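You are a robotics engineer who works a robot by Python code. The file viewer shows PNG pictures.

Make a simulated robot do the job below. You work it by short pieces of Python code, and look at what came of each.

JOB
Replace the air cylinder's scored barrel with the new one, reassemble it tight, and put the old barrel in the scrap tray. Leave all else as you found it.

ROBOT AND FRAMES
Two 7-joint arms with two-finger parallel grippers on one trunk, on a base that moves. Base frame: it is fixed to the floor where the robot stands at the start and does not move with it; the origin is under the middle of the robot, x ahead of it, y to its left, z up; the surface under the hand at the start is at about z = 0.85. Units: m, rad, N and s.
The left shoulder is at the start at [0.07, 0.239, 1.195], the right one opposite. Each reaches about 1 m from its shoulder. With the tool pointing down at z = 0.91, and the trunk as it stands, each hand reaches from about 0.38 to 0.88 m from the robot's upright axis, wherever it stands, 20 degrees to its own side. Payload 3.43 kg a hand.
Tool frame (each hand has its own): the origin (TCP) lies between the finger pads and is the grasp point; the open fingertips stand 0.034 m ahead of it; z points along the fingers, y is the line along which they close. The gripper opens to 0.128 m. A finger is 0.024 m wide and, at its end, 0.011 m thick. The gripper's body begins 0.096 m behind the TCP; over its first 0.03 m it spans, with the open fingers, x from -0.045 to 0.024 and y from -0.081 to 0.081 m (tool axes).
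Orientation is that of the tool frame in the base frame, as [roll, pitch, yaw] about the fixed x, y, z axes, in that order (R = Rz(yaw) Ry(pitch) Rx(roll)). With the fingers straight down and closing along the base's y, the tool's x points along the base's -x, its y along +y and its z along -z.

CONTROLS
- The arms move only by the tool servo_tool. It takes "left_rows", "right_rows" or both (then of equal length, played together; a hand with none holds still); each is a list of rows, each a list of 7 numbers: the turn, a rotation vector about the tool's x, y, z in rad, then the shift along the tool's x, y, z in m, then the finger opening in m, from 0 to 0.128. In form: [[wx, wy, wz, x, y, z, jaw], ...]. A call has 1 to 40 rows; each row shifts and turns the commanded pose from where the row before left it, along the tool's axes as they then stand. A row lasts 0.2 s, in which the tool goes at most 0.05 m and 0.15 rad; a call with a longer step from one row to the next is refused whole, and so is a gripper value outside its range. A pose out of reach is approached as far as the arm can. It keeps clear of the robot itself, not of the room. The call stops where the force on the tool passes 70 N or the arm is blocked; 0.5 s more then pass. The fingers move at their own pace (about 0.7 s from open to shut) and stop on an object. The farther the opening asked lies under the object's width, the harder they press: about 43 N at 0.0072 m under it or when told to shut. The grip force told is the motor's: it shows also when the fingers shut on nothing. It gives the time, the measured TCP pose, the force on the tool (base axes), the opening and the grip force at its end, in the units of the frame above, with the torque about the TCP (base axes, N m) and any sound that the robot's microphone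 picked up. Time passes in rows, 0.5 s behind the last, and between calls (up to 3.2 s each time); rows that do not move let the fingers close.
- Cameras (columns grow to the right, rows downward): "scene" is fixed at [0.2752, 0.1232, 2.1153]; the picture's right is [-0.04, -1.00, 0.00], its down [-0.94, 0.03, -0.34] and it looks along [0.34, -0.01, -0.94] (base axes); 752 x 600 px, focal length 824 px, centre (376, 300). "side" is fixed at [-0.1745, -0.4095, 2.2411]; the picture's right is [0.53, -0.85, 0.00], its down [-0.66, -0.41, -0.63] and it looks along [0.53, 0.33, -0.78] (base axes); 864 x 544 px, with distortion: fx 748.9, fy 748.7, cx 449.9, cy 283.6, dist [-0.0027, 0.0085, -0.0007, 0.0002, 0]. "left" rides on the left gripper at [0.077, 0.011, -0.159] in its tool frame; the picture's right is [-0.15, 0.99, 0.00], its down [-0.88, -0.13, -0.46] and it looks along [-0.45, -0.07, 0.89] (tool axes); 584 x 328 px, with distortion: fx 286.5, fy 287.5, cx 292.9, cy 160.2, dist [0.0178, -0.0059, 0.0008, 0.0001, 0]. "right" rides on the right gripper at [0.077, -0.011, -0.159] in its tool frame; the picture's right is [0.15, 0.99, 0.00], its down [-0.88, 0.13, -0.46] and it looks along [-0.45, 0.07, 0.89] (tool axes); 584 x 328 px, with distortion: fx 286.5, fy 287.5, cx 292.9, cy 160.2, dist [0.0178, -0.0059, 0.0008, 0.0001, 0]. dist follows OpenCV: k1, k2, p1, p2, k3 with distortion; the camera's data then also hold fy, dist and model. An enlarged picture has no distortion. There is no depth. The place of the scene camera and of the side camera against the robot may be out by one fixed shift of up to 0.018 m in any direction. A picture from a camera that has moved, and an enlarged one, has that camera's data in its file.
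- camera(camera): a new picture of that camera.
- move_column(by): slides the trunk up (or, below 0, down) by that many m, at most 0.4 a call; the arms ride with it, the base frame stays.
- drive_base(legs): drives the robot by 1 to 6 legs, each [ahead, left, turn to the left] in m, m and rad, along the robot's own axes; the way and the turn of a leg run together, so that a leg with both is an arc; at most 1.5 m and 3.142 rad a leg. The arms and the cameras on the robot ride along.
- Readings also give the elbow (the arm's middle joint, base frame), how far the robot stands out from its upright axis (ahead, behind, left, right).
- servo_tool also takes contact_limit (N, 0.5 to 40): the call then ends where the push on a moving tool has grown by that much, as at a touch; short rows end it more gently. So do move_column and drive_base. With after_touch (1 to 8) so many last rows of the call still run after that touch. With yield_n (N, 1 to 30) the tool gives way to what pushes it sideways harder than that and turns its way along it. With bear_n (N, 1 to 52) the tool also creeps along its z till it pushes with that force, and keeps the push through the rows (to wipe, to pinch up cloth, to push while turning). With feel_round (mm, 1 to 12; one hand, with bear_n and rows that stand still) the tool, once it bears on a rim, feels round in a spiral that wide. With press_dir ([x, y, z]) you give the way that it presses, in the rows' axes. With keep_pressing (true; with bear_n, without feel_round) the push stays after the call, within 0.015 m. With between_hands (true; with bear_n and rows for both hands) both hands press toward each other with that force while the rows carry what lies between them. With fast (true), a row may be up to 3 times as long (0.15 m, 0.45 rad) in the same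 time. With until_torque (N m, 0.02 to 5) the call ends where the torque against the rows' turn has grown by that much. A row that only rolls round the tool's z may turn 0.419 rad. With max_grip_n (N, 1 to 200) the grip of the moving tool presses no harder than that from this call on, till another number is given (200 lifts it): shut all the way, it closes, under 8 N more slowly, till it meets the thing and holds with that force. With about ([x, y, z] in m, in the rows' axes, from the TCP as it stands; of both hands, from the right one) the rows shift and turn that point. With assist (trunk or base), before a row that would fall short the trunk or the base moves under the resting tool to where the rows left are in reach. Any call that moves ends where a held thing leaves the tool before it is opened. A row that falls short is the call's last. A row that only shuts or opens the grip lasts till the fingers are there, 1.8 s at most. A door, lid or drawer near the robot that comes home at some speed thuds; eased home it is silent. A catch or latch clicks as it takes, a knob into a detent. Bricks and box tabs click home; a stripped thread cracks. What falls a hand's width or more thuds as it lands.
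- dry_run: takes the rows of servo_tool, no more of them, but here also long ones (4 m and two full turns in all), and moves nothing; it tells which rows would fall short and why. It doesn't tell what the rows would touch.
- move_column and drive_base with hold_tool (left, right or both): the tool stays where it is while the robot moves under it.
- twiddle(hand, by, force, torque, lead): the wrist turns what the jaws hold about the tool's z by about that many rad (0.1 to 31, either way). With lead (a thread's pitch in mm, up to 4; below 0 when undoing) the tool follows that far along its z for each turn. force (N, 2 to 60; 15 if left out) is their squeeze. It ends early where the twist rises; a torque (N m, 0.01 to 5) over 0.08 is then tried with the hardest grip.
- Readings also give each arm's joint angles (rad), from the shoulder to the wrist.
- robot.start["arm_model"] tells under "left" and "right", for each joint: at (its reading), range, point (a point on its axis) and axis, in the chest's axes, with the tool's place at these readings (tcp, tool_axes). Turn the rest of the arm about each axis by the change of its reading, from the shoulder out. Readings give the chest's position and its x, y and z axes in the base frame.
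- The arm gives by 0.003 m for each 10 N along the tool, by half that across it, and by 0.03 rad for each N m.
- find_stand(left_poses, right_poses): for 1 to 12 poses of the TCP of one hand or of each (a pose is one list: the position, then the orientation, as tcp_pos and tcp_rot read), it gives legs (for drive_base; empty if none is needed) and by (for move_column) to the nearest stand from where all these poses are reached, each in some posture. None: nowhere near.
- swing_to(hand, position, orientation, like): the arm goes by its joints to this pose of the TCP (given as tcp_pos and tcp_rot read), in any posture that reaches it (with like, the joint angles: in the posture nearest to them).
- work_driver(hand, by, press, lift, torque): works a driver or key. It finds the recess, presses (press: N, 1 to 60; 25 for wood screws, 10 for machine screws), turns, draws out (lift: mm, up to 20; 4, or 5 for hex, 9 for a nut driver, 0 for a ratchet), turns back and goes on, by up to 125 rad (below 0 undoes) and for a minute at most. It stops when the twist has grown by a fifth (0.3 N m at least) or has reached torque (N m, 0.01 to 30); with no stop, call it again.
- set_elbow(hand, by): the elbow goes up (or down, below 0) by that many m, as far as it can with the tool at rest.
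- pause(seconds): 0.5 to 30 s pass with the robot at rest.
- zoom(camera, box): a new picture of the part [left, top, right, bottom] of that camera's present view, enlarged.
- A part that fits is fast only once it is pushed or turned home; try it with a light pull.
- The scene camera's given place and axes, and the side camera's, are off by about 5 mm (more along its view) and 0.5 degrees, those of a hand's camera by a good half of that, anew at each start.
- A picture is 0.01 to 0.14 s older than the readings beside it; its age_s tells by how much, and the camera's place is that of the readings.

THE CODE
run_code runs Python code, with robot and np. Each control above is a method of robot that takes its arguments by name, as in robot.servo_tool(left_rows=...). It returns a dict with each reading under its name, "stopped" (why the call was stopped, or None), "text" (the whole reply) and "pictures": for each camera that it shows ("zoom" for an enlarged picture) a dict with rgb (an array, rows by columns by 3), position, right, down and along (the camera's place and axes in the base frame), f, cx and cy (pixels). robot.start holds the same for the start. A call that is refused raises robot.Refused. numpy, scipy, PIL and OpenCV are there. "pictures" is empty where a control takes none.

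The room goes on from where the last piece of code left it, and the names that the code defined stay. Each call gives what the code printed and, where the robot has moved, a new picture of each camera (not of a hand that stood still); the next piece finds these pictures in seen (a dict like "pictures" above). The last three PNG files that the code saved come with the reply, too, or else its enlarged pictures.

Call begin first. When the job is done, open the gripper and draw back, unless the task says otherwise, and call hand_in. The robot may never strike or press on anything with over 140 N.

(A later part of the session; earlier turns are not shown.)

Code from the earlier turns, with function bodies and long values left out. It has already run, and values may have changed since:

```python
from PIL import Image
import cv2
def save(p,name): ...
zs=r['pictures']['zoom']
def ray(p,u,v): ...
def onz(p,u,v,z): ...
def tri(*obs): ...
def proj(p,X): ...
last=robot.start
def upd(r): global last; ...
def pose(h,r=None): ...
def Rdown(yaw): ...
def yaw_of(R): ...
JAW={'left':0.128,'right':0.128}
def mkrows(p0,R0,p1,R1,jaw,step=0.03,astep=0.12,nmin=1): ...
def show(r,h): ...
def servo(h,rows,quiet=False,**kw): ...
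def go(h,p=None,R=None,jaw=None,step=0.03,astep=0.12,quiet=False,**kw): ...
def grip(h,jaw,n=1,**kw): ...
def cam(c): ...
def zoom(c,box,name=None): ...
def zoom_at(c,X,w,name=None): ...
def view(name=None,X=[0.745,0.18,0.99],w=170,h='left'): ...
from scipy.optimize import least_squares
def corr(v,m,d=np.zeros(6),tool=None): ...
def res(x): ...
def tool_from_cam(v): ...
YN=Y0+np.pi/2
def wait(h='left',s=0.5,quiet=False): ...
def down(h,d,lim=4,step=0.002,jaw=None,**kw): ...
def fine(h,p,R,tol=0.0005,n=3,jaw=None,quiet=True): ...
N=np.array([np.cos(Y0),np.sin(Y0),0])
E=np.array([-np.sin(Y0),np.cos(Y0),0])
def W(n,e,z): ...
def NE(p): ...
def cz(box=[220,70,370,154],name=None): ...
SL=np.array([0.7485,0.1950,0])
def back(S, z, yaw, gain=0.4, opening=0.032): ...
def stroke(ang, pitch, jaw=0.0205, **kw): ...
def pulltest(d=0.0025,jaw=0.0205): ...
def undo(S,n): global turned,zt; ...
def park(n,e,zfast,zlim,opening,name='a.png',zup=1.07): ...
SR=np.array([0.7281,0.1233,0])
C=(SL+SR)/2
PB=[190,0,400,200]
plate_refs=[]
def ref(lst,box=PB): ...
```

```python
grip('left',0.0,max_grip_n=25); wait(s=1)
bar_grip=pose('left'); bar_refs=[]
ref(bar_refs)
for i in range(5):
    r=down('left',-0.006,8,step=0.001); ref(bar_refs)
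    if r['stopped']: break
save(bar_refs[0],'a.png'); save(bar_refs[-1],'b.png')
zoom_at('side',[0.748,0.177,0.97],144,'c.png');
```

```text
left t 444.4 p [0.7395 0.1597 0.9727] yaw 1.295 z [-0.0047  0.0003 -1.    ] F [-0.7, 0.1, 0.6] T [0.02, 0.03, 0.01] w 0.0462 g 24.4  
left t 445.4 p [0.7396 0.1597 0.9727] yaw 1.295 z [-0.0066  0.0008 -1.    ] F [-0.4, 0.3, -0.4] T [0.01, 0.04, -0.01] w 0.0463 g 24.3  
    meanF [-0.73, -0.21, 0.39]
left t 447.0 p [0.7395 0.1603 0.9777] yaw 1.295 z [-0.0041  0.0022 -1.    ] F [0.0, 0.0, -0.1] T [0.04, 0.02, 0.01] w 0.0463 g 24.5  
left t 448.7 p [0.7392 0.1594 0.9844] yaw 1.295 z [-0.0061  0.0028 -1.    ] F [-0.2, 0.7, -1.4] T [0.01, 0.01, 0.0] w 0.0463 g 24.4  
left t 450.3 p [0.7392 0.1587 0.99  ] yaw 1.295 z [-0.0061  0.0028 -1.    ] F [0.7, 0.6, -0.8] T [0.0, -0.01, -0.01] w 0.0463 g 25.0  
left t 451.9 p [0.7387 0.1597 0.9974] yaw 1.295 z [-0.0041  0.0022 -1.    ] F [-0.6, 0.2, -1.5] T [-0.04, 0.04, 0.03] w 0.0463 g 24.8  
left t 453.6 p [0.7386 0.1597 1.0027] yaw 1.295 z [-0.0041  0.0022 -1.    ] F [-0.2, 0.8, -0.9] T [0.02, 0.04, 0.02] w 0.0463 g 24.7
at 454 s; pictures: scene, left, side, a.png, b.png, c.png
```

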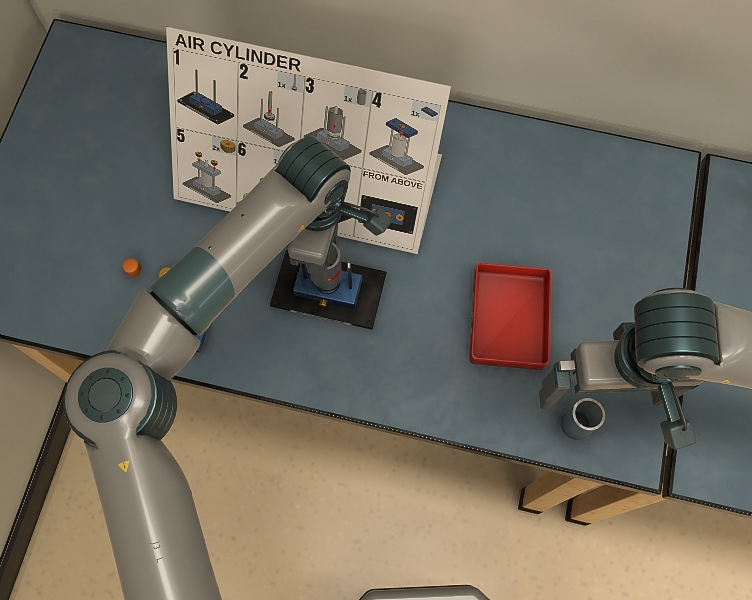

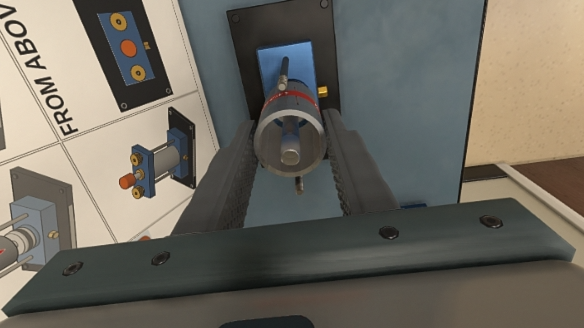

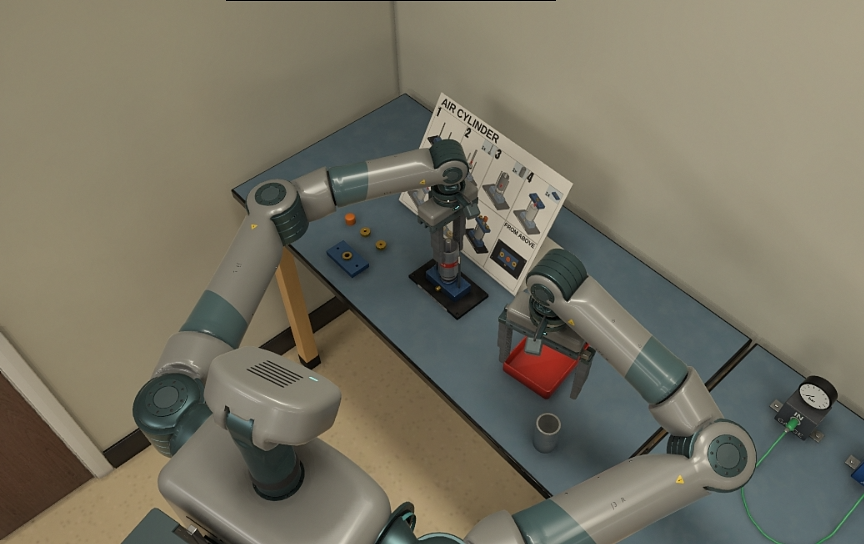

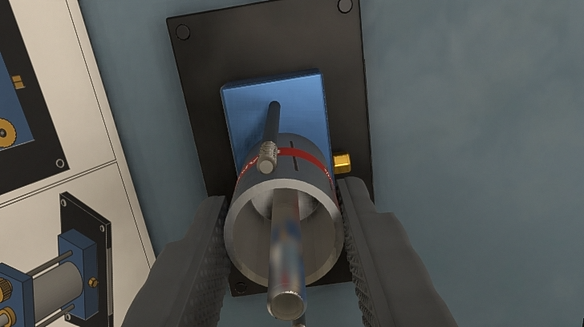

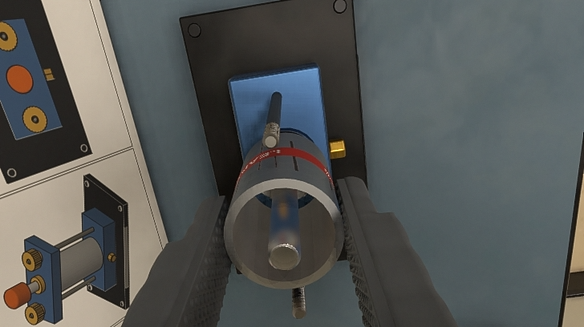

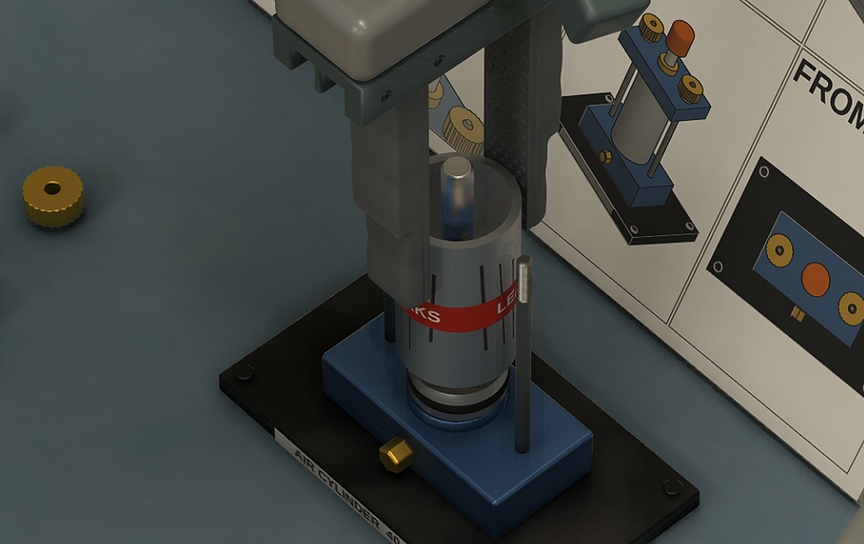

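```python
r=down('left',-0.06,5,step=0.004); ref(bar_refs)
r=down('left',-0.07,5,step=0.004); ref(bar_refs)
zoom_at('side',[0.748,0.177,0.97],144,'c.png')
vr=zoom('right',[215,50,325,120],'a.png')
go('right',[0.45,-0.48,1.16])
sc=cam('scene')
# scene-camera offset from known points
print(onz(zs,195,141,0.9935)-SL, onz(zs,479,204,0.9935)-SR)
for uv in [(476,264),(551,268),(548,368),(471,362)]: print(onz(sc,*uv,0.885))
print(onz(sc,588,414,0.927))
zoom('scene',[450,250,640,450],'b.png');
```

```text
left t 457.1 p [0.7397 0.1591 1.0625] yaw 1.295 z [-0.0061  0.0028 -1.    ] F [1.1, 0.0, -0.5] T [-0.02, 0.03, -0.01] w 0.0463 g 25.4  
left t 461.2 p [0.7398 0.1595 1.133 ] yaw 1.295 z [-0.0061  0.0028 -1.    ] F [-0.4, -0.6, -0.3] T [-0.03, 0.0, 0.01] w 0.0463 g 24.6  
right t 464.6 p [ 0.4473 -0.4816  1.1627] yaw -0.001 z [-0.002   0.0016 -1.    ] F [-0.5, 0.5, 0.2] T [0.0, 0.0, 0.0] w 0.1282 g 0.0  
[0.0072 0.024  0.9935] [0.0076 0.0234 0.9935]
[ 0.7684 -0.0554  0.885 ]
[ 0.7573 -0.1753  0.885 ]
[ 0.5923 -0.153   0.885 ]
[ 0.606  -0.0353  0.885 ]
[ 0.5104 -0.1946  0.927 ]
at 465 s; pictures: scene, right, left, side, c.png, a.png, b.png
```

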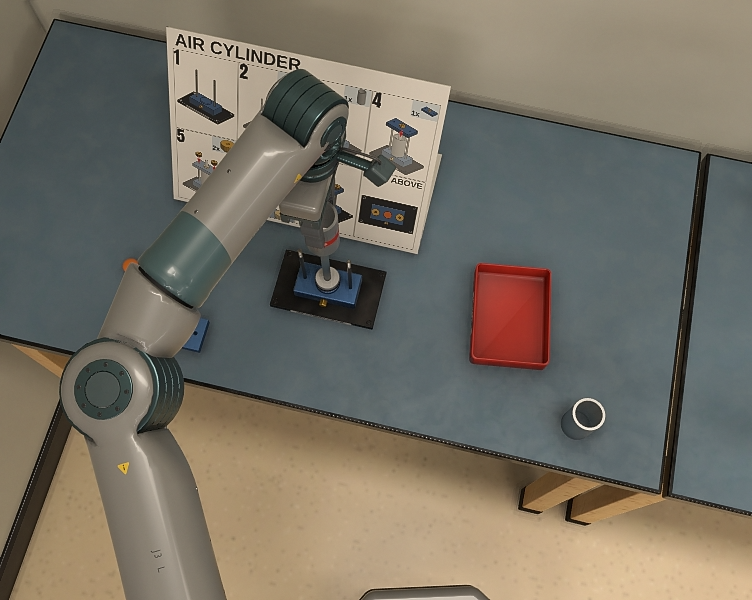

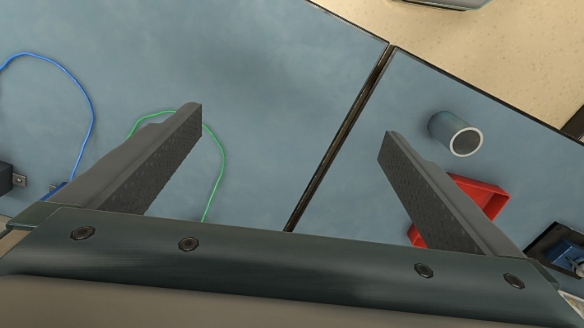

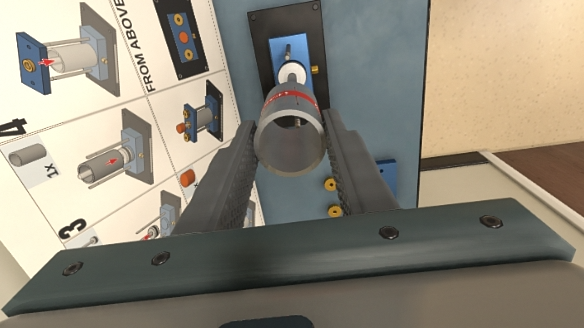

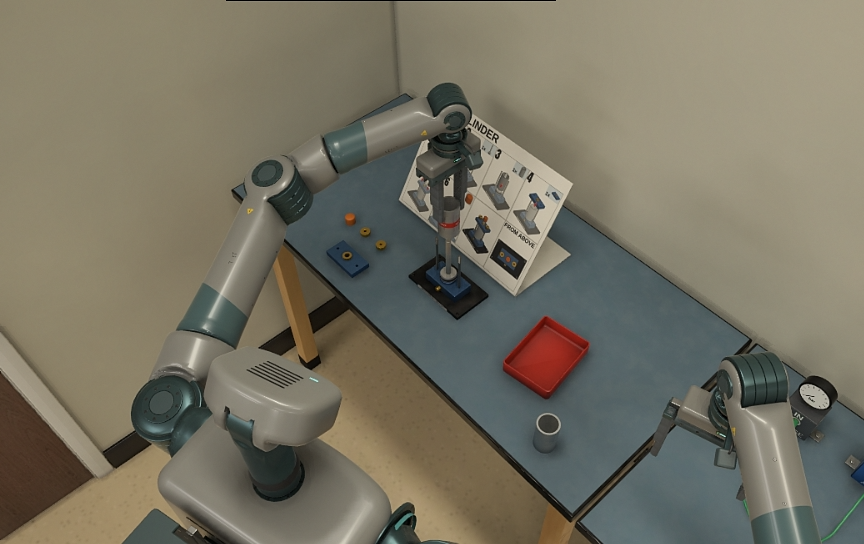

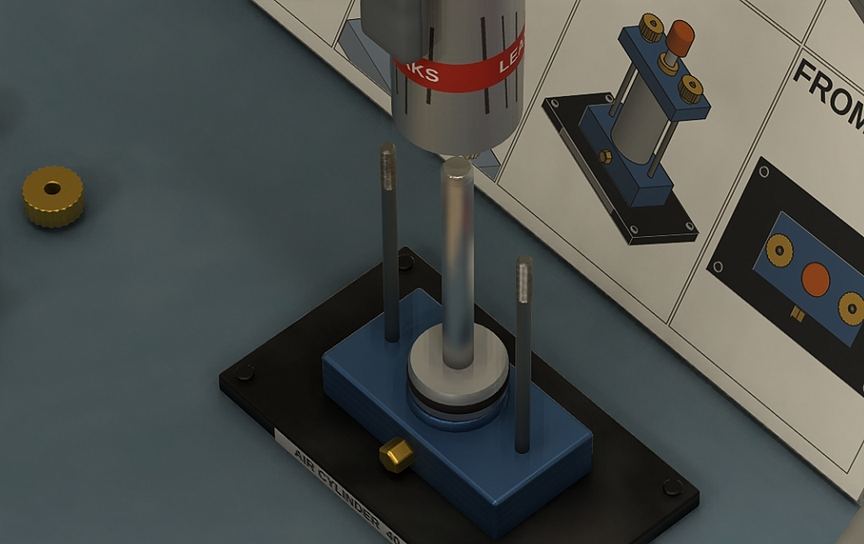

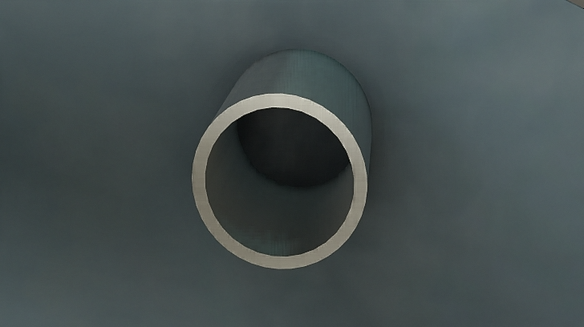

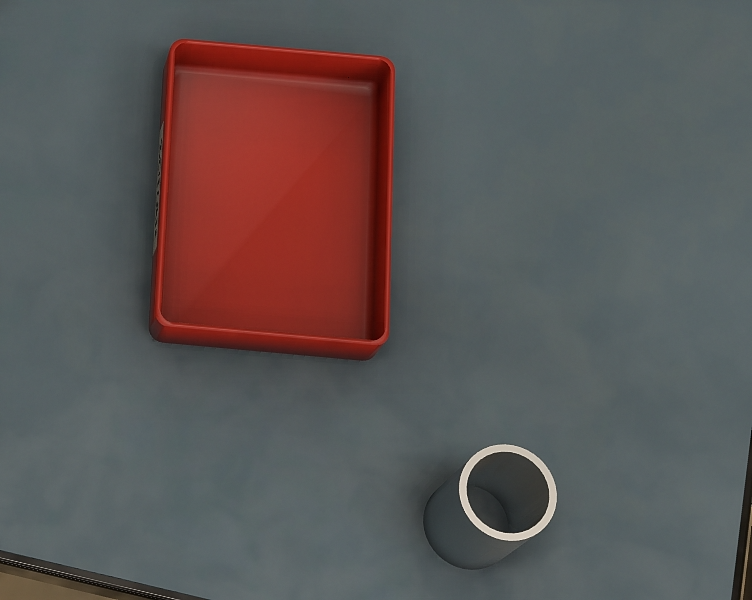

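```python
TR=np.array([0.674,-0.129,0]); NB=np.array([0.503,-0.218,0])
def dry(h,wps):
    p,R=pose(h); rows=[]
    for q_,y in wps:
        R1=Rdown(y) if np.isscalar(y) else y
        rows+=mkrows(p,R,np.array(q_,float),R1,JAW[h],step=0.2,astep=1.0); p,R=np.array(q_,float),R1
    print(robot.dry_run(**{h+'_rows':rows})['text'])
dry('left',[(TR+[0,0,1.13],YN),(TR+[0,0,0.94],YN),(TR+[0,0,1.05],YN),(NB+[0,0,1.05],YN),(NB+[0,0,0.935],YN)])
go('left',TR+[0,0,1.13],YN)
go('left',TR+[0,0,1.0],YN)
print(last['left_elbow'],last['left_joint angles'])
```

```text
every row is in reach
left t 467.3 p [ 0.6739 -0.127   1.1301] yaw 1.295 z [ 0.0048 -0.0034 -1.    ] F [1.2, -0.3, -0.9] T [0.02, 0.02, -0.01] w 0.0463 g 25.1  
left t 468.9 p [ 0.674  -0.1297  0.9999] yaw 1.294 z [ 0.0025 -0.0007 -1.    ] F [-0.1, -0.3, -0.6] T [-0.03, -0.01, -0.02] w 0.0463 g 24.4  
[0.4972, 0.162, 1.2178] [1.618, -0.103, -1.522, 1.016, -1.559, 1.627, -0.728]
at 469 s; pictures: scene, left, side
```

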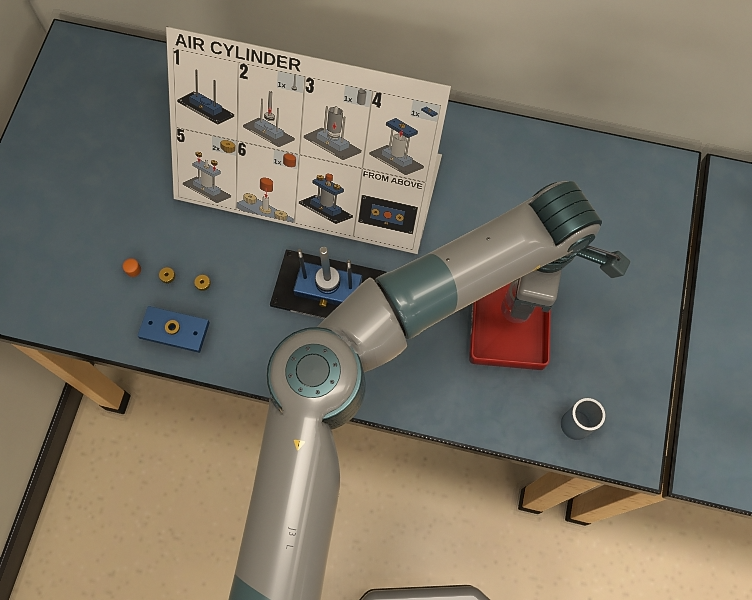

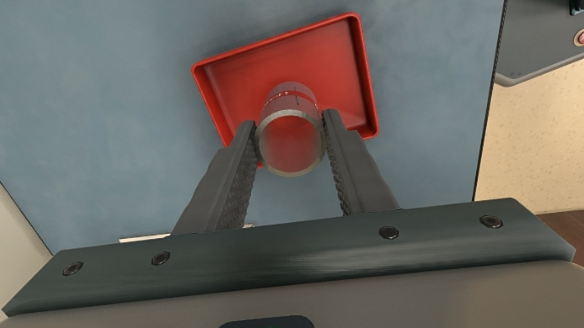

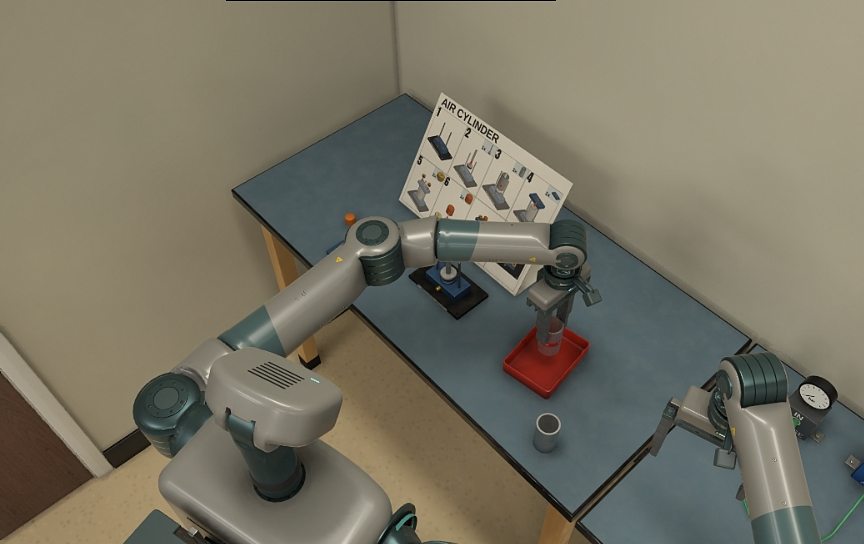

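```python
go('left',TR+[0,0,0.958],YN,step=0.015)
r=down('left',0.03,4,step=0.001); wait()
assert r['stopped']
tray_z=pose('left')[0][2]
grip('left',0.07,n=2)
go('left',TR+[0,0,1.03],YN,step=0.02)
go('left',NB+[0,0,1.03],YN)
fine('left',NB+[0,0,0.99],YN,tol=0.001)
q=cz([190,40,400,180],name='b.png'); print(proj(q,NB+[0,0,0.928]))
print(last['left_elbow'],last['left_joint angles'])
```

```text
left t 470.2 p [ 0.6725 -0.1286  0.9569] yaw 1.294 z [ 0.0025 -0.0007 -1.    ] F [0.9, -0.3, -0.7] T [0.0, -0.02, 0.04] w 0.0463 g 24.7  
left t 474.5 p [ 0.6733 -0.1285  0.9416] yaw 1.294 z [-0.0025  0.0007 -1.    ] F [0.2, 0.8, 0.7] T [-0.01, 0.04, 0.01] w 0.0463 g 24.6 STOP: stopped in row 19 (left hand): the force on the tool changed by as much as was asked; the commanded pose now lies on the row's line, as far along as the tool got
left t 475.0 p [ 0.6731 -0.1285  0.9416] yaw 1.294 z [-0.0015  0.0004 -1.    ] F [1.1, -0.1, 0.7] T [0.01, -0.04, 0.01] w 0.0463 g 24.4  
    meanF [-0.2, 0.38, 0.76]
left t 475.8 p [ 0.6733 -0.1286  0.9414] yaw 1.294 z [-0.0025  0.0007 -1.    ] F [-0.3, 0.0, 0.1] T [0.01, 0.0, 0.02] w 0.0704 g 0.0  
left t 477.9 p [ 0.6734 -0.1282  1.0286] yaw 1.294 z [-0.0025  0.0007 -1.    ] F [0.4, 0.1, -0.1] T [0.0, 0.0, -0.03] w 0.0704 g 0.1  
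left t 480.0 p [ 0.5044 -0.2188  1.0306] yaw 1.295 z [ 0.0008  0.0008 -1.    ] F [0.3, -0.2, -0.3] T [-0.01, 0.0, 0.02] w 0.0704 g 0.1  
left t 481.4 p [ 0.5024 -0.2182  0.9892] yaw 1.295 z [-0.0015  0.0004 -1.    ] F [0.8, 0.6, -0.8] T [-0.01, 0.02, -0.03] w 0.0704 g 0.0  
[279.8809 182.8322]
[0.4825, 0.1181, 1.2191] [1.614, -0.199, -1.534, 1.421, -1.534, 1.604, -0.225]
at 481 s; pictures: scene, left, side, b.png
```

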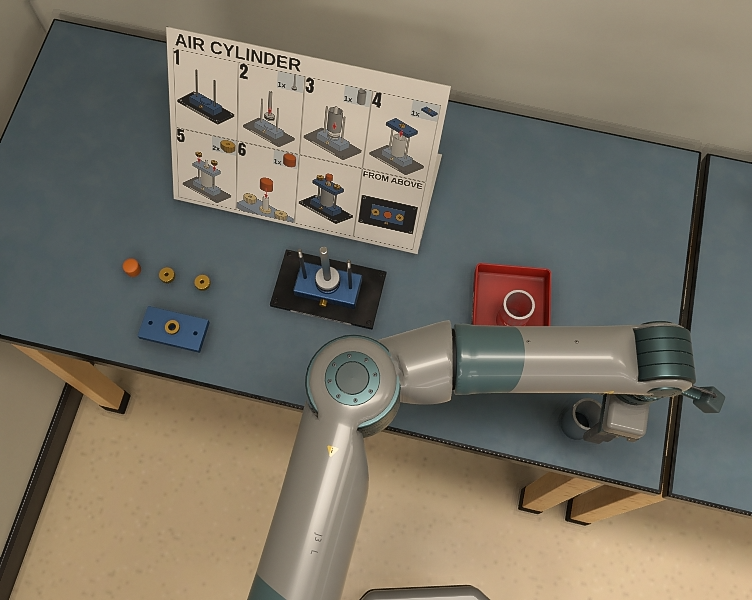

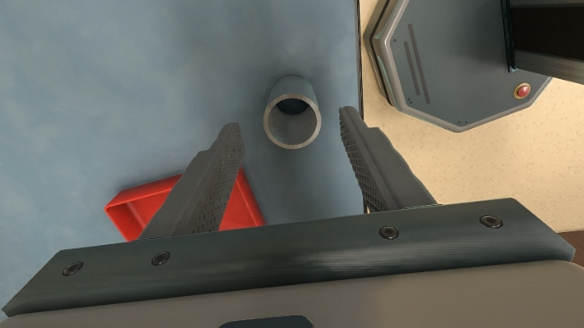

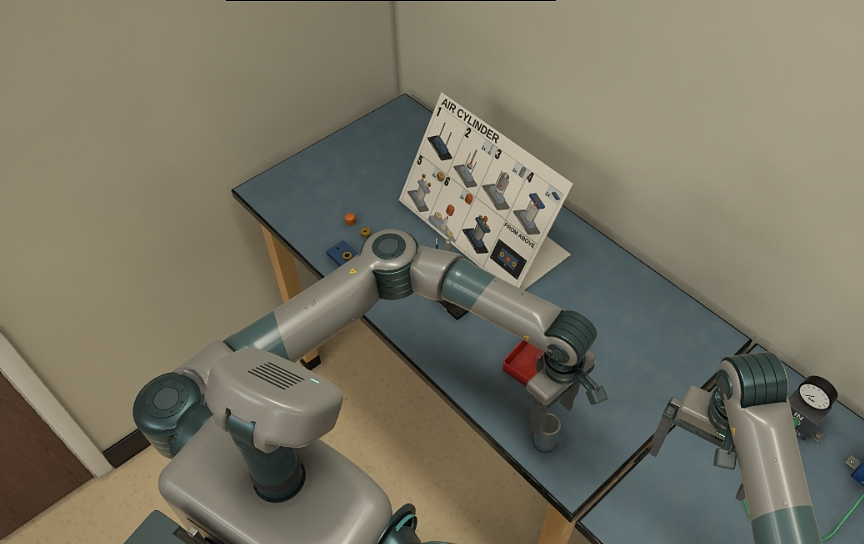

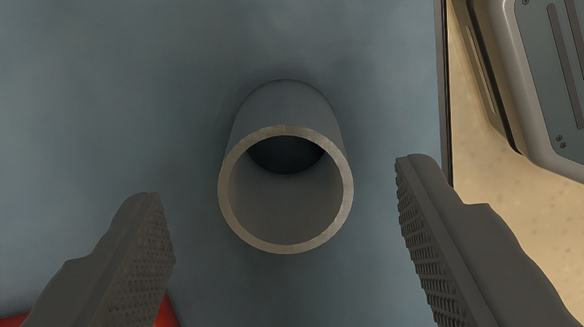

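```python
def circ_bbox(q,l,r_,t,b,rad,z0):
    # horizontal circle of radius rad whose image has this bounding box
    a=np.linspace(0,2*np.pi,180)
    def f(x):
        uv=np.array([proj(q,x+rad*np.array([np.cos(k),np.sin(k),0])) for k in a])
        return [uv[:,0].min()-l,uv[:,0].max()-r_,uv[:,1].min()-t,uv[:,1].max()-b]
    s=least_squares(f,onz(q,(l+r_)/2,(t+b)/2,z0),x_scale=0.001); return s.x,s.fun
for rad in (0.023,0.0235,0.024):
    X,fr=circ_bbox(q,218,354,124,254,rad,0.928); p,R=q['tool']; print('new',rad,X,R.T@(X-p),fr)
    v=bar_refs[0]; X,fr=circ_bbox(v,225,344,178,291,rad,0.963); p,R=v['tool']; print('old',rad,X,R.T@(X-p),fr)
print(bar_grip[0],tray_z)
```

```text
new 0.023 [ 0.5017 -0.2158  0.9333] [-0.0019  0.0007  0.0571] [-0.1621  0.162   0.1629 -0.1786]
old 0.023 [0.7365 0.1583 0.9658] [0.0014 0.     0.0052] [-0.9988  1.001   1.0321 -1.1595]
new 0.0235 [ 0.5023 -0.2143  0.9286] [-0.0036  0.0004  0.0618] [-0.1621  0.162   0.1629 -0.1786]
old 0.0235 [0.7372 0.1598 0.9622] [-0.0002 -0.0002  0.0088] [-0.9988  1.001   1.0321 -1.1595]
new 0.024 [ 0.503  -0.2128  0.9239] [-0.0052  0.0002  0.0665] [-0.1621  0.162   0.1629 -0.1786]
old 0.024 [0.7379 0.1612 0.9587] [-0.0018 -0.0005  0.0124] [-0.9988  1.001   1.0321 -1.1595]
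[0.7396 0.1597 0.9727] 0.9416
at 481 s; pictures: none, as the robot has not moved
```

```python
p,R=pose('left'); NB=p+R@np.array([-0.0036,0.0004,0]); NB[2]=0; print(NB)
fine('left',NB+[0,0,0.938],YN,n=4)
q=cz(PB,name='a.png')
grip('left',0.0,max_grip_n=25); wait(s=1)
nb_grip=pose('left')
q=cz(PB,name='b.png')
im=np.hstack([bar_refs[0]['rgb'][120:320,180:400],q['rgb'][120:320,180:400]])
Image.fromarray(im).resize((1320,600),Image.LANCZOS).save('c.png')
```

```text
[ 0.503  -0.2146  0.    ]
left t 486.7 p [ 0.5029 -0.2151  0.9385] yaw 1.293 z [-0.0019 -0.0046 -1.    ] F [0.2, -0.8, 0.8] T [0.01, 0.01, -0.01] w 0.0704 g 0.0  
left t 488.1 p [ 0.503  -0.2152  0.9383] yaw 1.294 z [-0.004  -0.0009 -1.    ] F [0.0, 0.6, 0.2] T [-0.01, 0.01, 0.01] w 0.0462 g 25.4  
left t 489.1 p [ 0.5029 -0.2152  0.9384] yaw 1.294 z [-0.004  -0.0009 -1.    ] F [0.3, 0.4, 0.5] T [0.0, -0.03, 0.01] w 0.0462 g 25.5  
    meanF [-0.01, -0.09, 0.24]
at 489 s; pictures: scene, left, side, a.png, b.png, c.png
```

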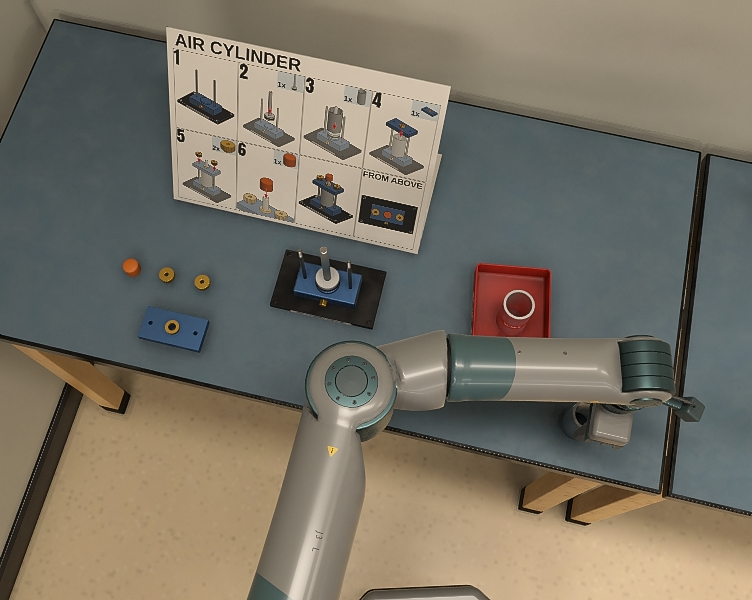

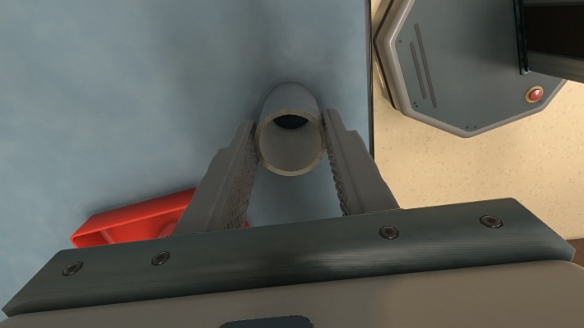

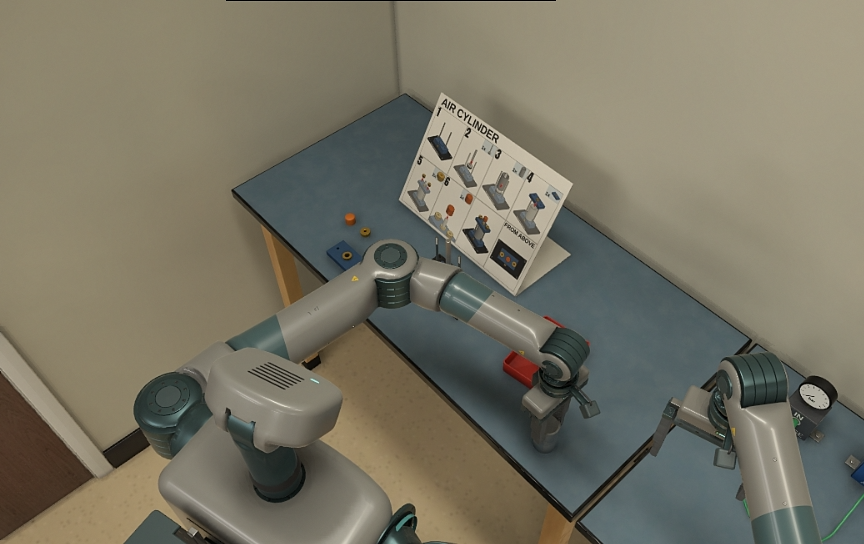

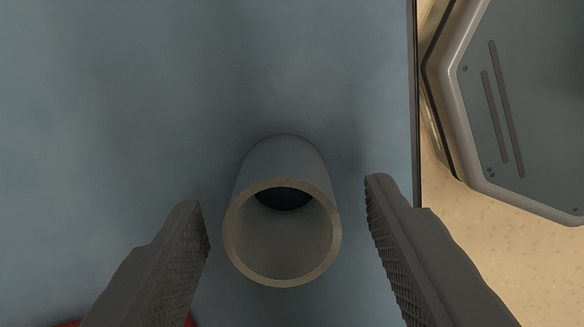

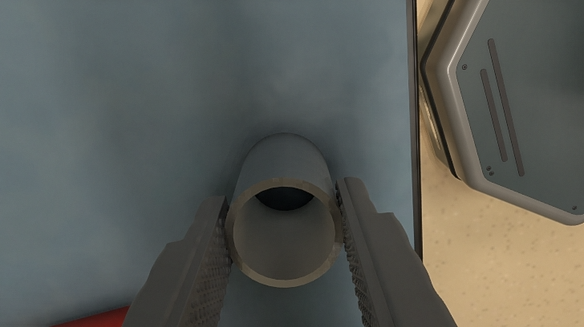

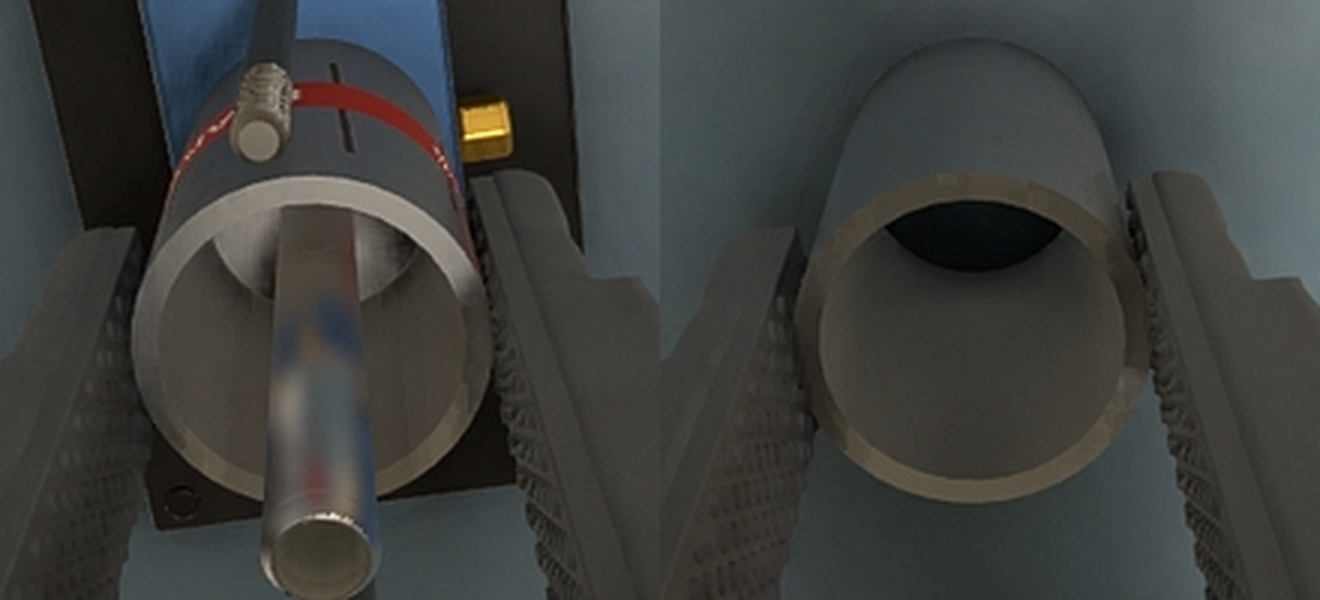

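```python
nb_view=q
go('left',NB+[0,0,1.0],YN,step=0.02,quiet=True)
go('left',NB+[0,0,1.14],YN,quiet=True)
go('left',C+[0,0,1.14],YN)
fine('left',C+[0.0005,0,1.125],YN,tol=0.001)
RES=0.00025
def ortho(q,n0=-0.06,n1=0.06,e0=-0.095,e1=-0.03,zf=None):
    nn,ee=np.meshgrid(np.arange(n0,n1,RES),np.arange(e0,e1,RES))
    zz=np.where((abs(nn)<0.026)&(abs(ee)<0.05),0.884,0.858) if zf is None else np.full(nn.shape,zf)
    X=CREF+nn[...,None]*N+ee[...,None]*E; X[...,2]=zz
    X=X-q['position']; d=X@q['along']
    u=q['cx']+q['f']*(X@q['right'])/d; v=q['cy']+q['f']*(X@q['down'])/d
    return cv2.remap(q['rgb'],u.astype(np.float32),v.astype(np.float32),cv2.INTER_CUBIC,borderMode=cv2.BORDER_REPLICATE)
CREF=C.copy()
def edges(im):
    g=cv2.GaussianBlur(np.log(im.astype(np.float32)+20),(0,0),2.5)
    m=np.sqrt(sum(cv2.Sobel(g[...,c],cv2.CV_32F,1,0)**2+cv2.Sobel(g[...,c],cv2.CV_32F,0,1)**2 for c in range(3)))
    return cv2.GaussianBlur(np.sqrt(m),(0,0),1.5)
def reg(qr,q,n0=-0.06,n1=0.06,e0=-0.095,e1=-0.036):
    a=edges(ortho(qr,n0,n1,e0,e1)); b=edges(ortho(q,n0,n1,e0,e1))
    m=24; rr=cv2.matchTemplate(b,a[m:-m,m:-m],cv2.TM_CCOEFF_NORMED); _,_,_,loc=cv2.minMaxLoc(rr)
    Wm=np.array([[1,0,loc[0]-m],[0,1,loc[1]-m]],np.float32)
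    mask=np.zeros(a.shape,np.uint8); mask[8:-8,8:-8]=1
    cc,Wm=cv2.findTransformECC(a,b,Wm,cv2.MOTION_EUCLIDEAN,(3,100,1e-6),mask,3)
    c=np.array([-n0/RES,-e0/RES]); d=(Wm[:,:2]@c+Wm[:,2]-c)*RES
    return d,np.arctan2(Wm[1,0],Wm[0,0]),cc   # where the reference's centre shows in q (n,e), turn
def rel(q,off,qr):
    # place (n,e,z,yaw) of a point riding with the tool, in the frame of the reference picture
    d,a,cc=reg(qr,q); p,R=q['tool']; X=p+R@np.array(off)-CREF
    return np.array([X@N-d[0],X@E-d[1],X[2],yaw_of(R)-YN-a,cc])
for v in bar_refs: print(rel(v,[0,0,0.088],bar_refs[0]))
r=down('left',0.06,3,step=0.004)
if not r['stopped']: r=down('left',0.055,3,step=0.004)
wait()
q=cz(PB,name='a.png'); print(rel(q,[0,0,0.088],bar_refs[0]))
Image.fromarray(np.hstack([ortho(bar_refs[0]),ortho(q)])).save('b.png')
zoom_at('side',[0.748,0.177,0.94],144,'c.png');
```

```text
left t 495.8 p [0.7339 0.1628 1.1449] yaw 1.294 z [ 0.0023  0.0066 -1.    ] F [0.0, -0.5, -1.0] T [0.01, -0.02, 0.01] w 0.0462 g 25.3  
left t 499.3 p [0.7391 0.1588 1.1257] yaw 1.293 z [-0.0003  0.0011 -1.    ] F [0.8, -0.5, -1.4] T [0.01, 0.0, 0.0] w 0.0462 g 25.4  
[-0.002   0.0001  0.883  -0.0008  1.    ]
[-0.0021  0.0001  0.889   0.0009  0.9705]
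[-0.0016 -0.0005  0.8952  0.0024  0.9161]
[-0.0017 -0.0005  0.9022  0.0046  0.9116]
[-0.0019 -0.0005  0.9088  0.0028  0.8897]
[-0.0016  0.0004  0.9148  0.0033  0.9437]
[-0.0013 -0.      0.9747  0.0034  0.8257]
[-0.0009  0.0003  1.0449 -0.0013  0.8528]
left t 502.9 p [0.7376 0.1577 1.0644] yaw 1.293 z [-0.0003  0.0011 -1.    ] F [0.0, 0.2, -1.8] T [0.03, 0.03, -0.01] w 0.0462 g 24.9  
left t 506.2 p [0.7415 0.1572 1.0098] yaw 1.293 z [ 0.0003  0.003  -1.    ] F [-0.2, -1.3, -0.7] T [0.02, -0.02, -0.02] w 0.0462 g 25.7  
left t 506.7 p [0.7415 0.1572 1.0097] yaw 1.293 z [-0.0003  0.0011 -1.    ] F [0.4, -0.6, -0.9] T [-0.04, 0.01, 0.02] w 0.0462 g 25.5  
    meanF [0.45, 0.16, -1.26]
[ 0.0001 -0.0013  0.9221  0.0038  0.8504]
at 507 s; pictures: scene, left, side, a.png, b.png, c.png
```

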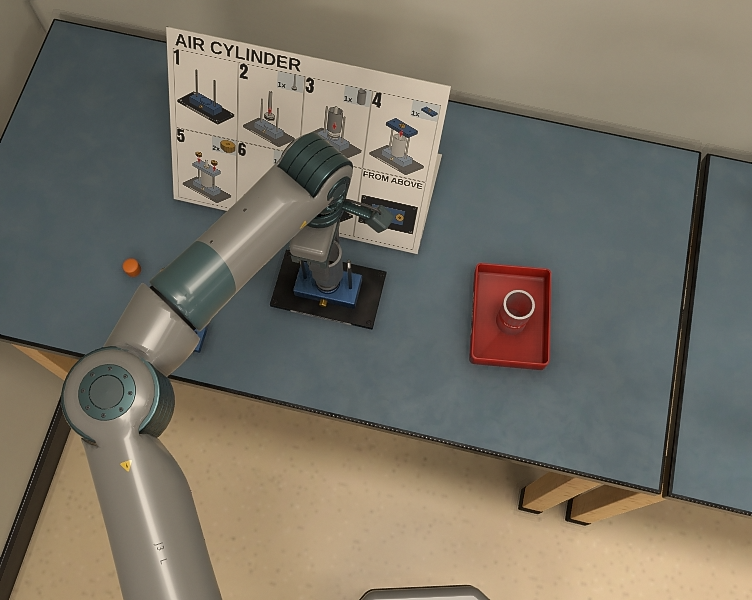

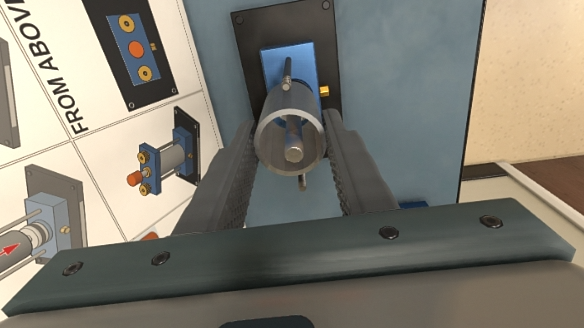

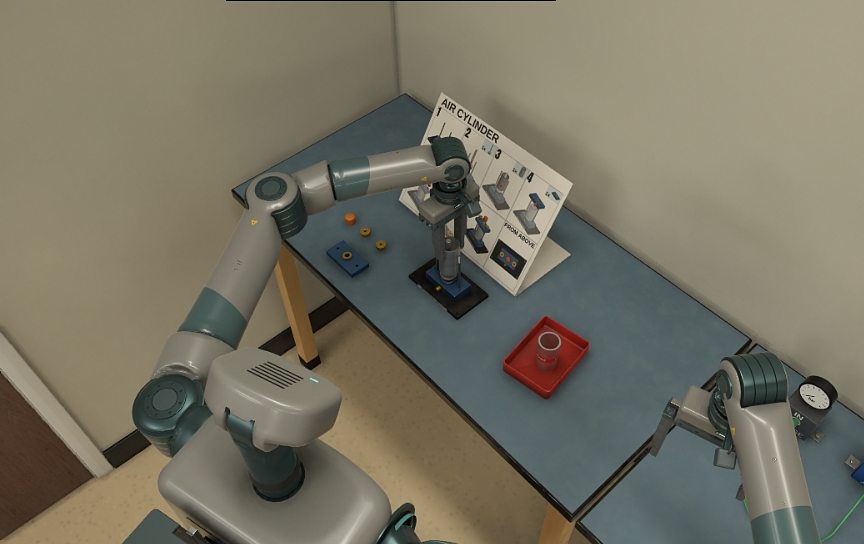

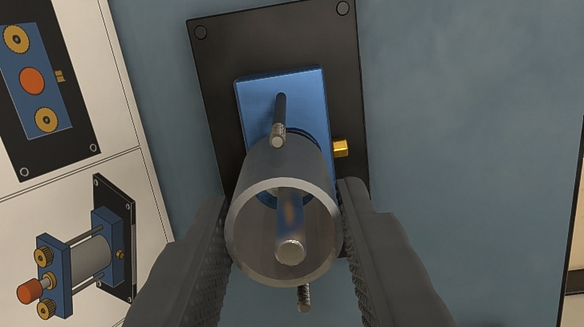

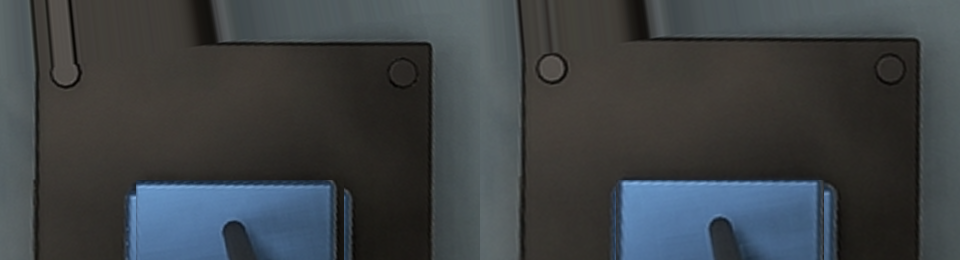

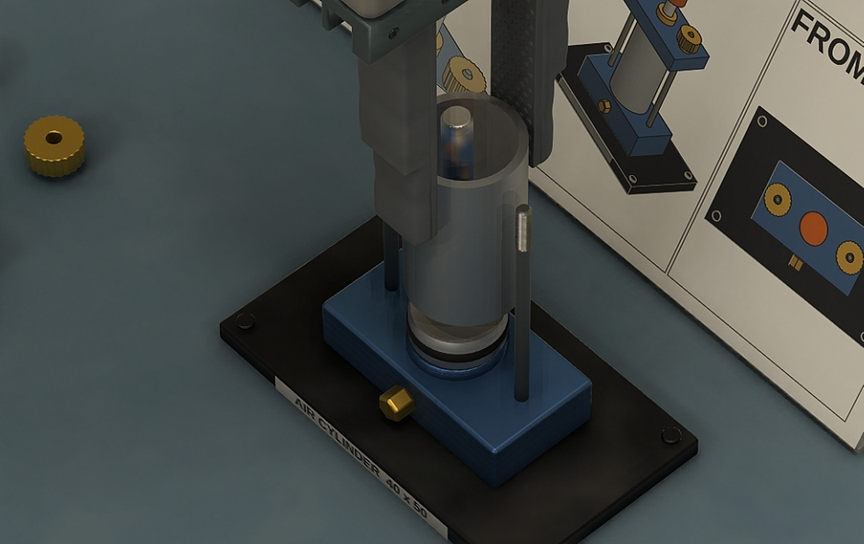

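```python
def shift(dn=0,de=0,dz=0,dyaw=0,quiet=True,n=1,**kw):
    p,R=pose('left'); v=R.T@(dn*N+de*E+np.array([0,0,dz]))/n
    return servo('left',[[0,0,float(-dyaw/n),*map(float,v),JAW['left']]]*n,quiet=quiet,**kw)
def align(tn,te,off,qr,tol=0.0004,n=5,gain=0.8,tyaw=None):
    for i in range(n):
        wait(quiet=True); q=cz(PB); s=rel(q,off,qr); print('  rel',s)
        dn,de=tn-s[0],te-s[1]; dy=0 if tyaw is None else tyaw-s[3]
        if (np.hypot(dn,de)<tol and abs(dy)<0.006) or i==n-1: break
        shift(gain*dn,gain*de,0,0.7*dy)
    return q,s
shift(-0.0016,0.001,-0.010,n=4)
q,s=align(-0.0017,-0.0002,[0,0,0.088],bar_refs[0])
zoom_at('side',[0.748,0.177,0.92],144,'b.png')
r=down('left',0.012,4,step=0.001); wait()
q=cz(PB,name='a.png'); print(rel(q,[0,0,0.088],bar_refs[0]))
zoom_at('side',[0.748,0.177,0.92],144,'c.png');
```

```text
rel [-0.0026  0.0002  0.9102 -0.0013  0.9348]
  rel [-0.002  -0.0014  0.9131  0.002   0.8337]
  rel [-0.0018 -0.0002  0.9115  0.0015  0.9157]
left t 513.2 p [0.7386 0.1595 0.9873] yaw 1.293 z [-0.0003  0.0011 -1.    ] F [0.0, 0.2, -2.0] T [-0.01, -0.01, 0.0] w 0.0462 g 26.0  
left t 513.7 p [0.7386 0.1595 0.9873] yaw 1.293 z [-0.0003  0.0011 -1.    ] F [-0.3, 0.0, -1.0] T [0.0, -0.01, -0.02] w 0.0462 g 24.9  
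    meanF [0.27, 0.04, -1.61]
[-0.0023  0.0001  0.8993  0.0018  0.947 ]
at 514 s; pictures: scene, left, side, b.png, a.png, c.png
```

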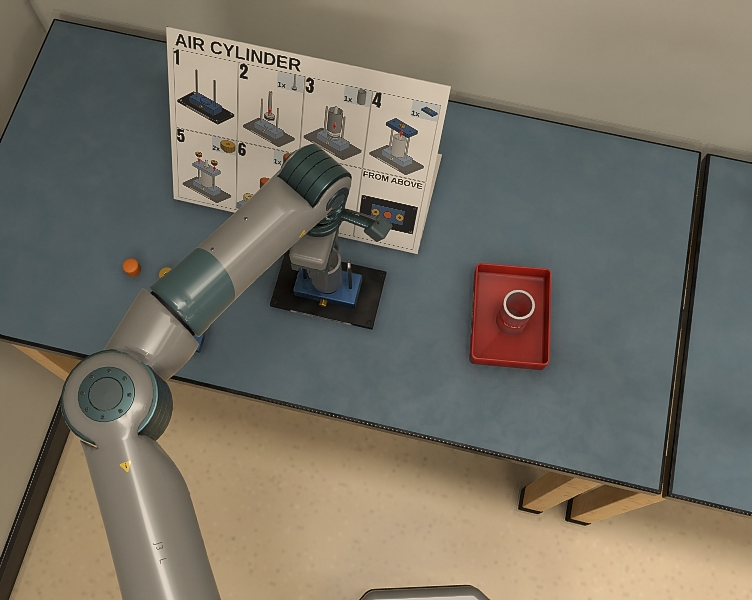

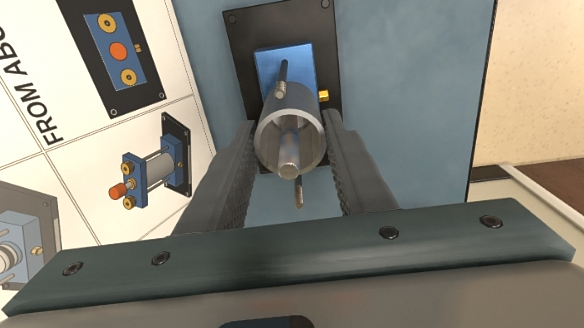

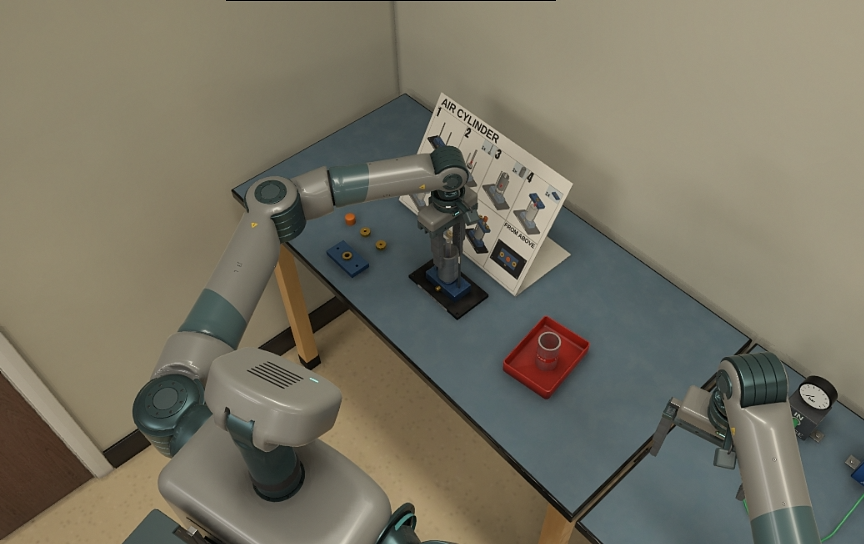

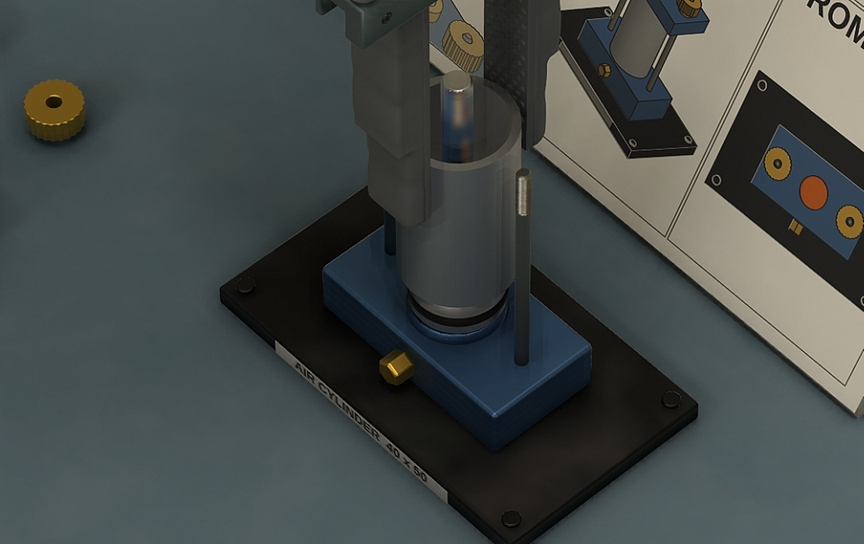

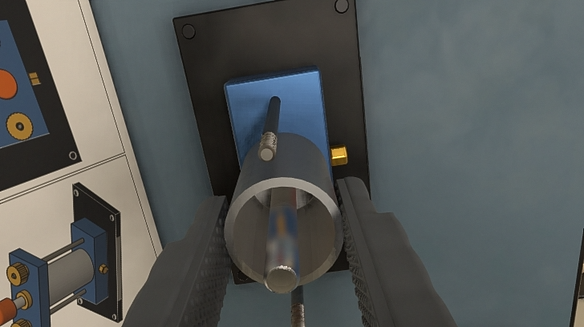

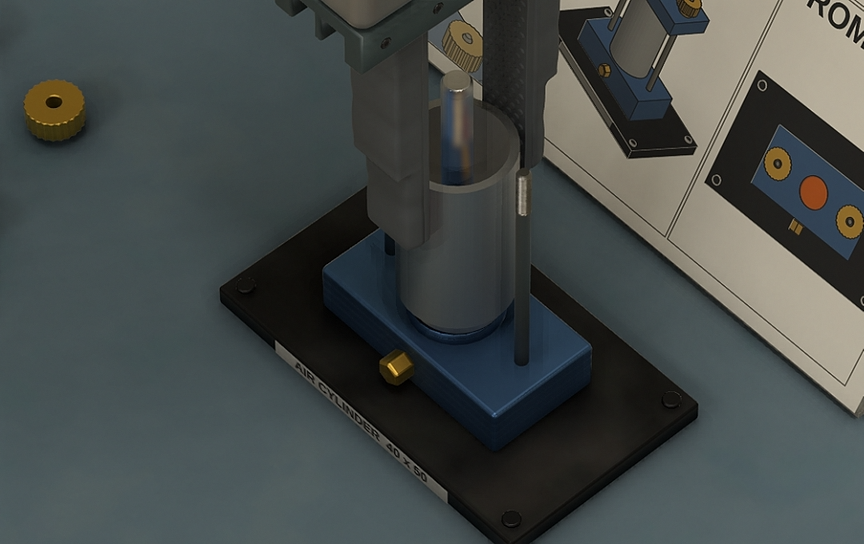

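```python
r=down('left',0.007,4,step=0.001)
q,s=align(-0.002,0.0003,[0,0,0.088],bar_refs[0],tol=0.0005,n=3)
r=down('left',0.014,5,step=0.001); wait()
q=cz(PB,name='a.png'); print(rel(q,[0,0,0.088],bar_refs[0]))
zoom_at('side',[0.748,0.177,0.92],144,'c.png');
```

```text
left t 515.6 p [0.7388 0.1593 0.983 ] yaw 1.293 z [ 0.0003  0.003  -1.    ] F [0.1, -0.3, -0.8] T [-0.02, -0.02, 0.02] w 0.0462 g 25.9  
  rel [-0.0022 -0.0002  0.8938  0.0015  0.9476]
  rel [-0.0023 -0.0002  0.8939  0.0018  0.9453]
  rel [-0.0013  0.0003  0.8925 -0.0043  0.9882]
left t 520.8 p [0.7401 0.1602 0.9728] yaw 1.294 z [-0.0041  0.0022 -1.    ] F [-1.7, 0.4, 0.9] T [0.03, 0.13, 0.02] w 0.0461 g 25.3 STOP: stopped in row 13 (left hand): the force on the tool changed by as much as was asked; the commanded pose now lies on the row's line, as far along as the tool got
left t 521.3 p [0.7403 0.1603 0.9728] yaw 1.293 z [-0.007  0.003 -1.   ] F [-2.9, 0.9, -1.0] T [-0.01, 0.16, 0.04] w 0.0461 g 25.6  
    meanF [-1.58, -0.11, 0.01]
[-0.0022  0.0004  0.8848 -0.0021  0.9637]
at 521 s; pictures: scene, left, side, a.png, c.png
```

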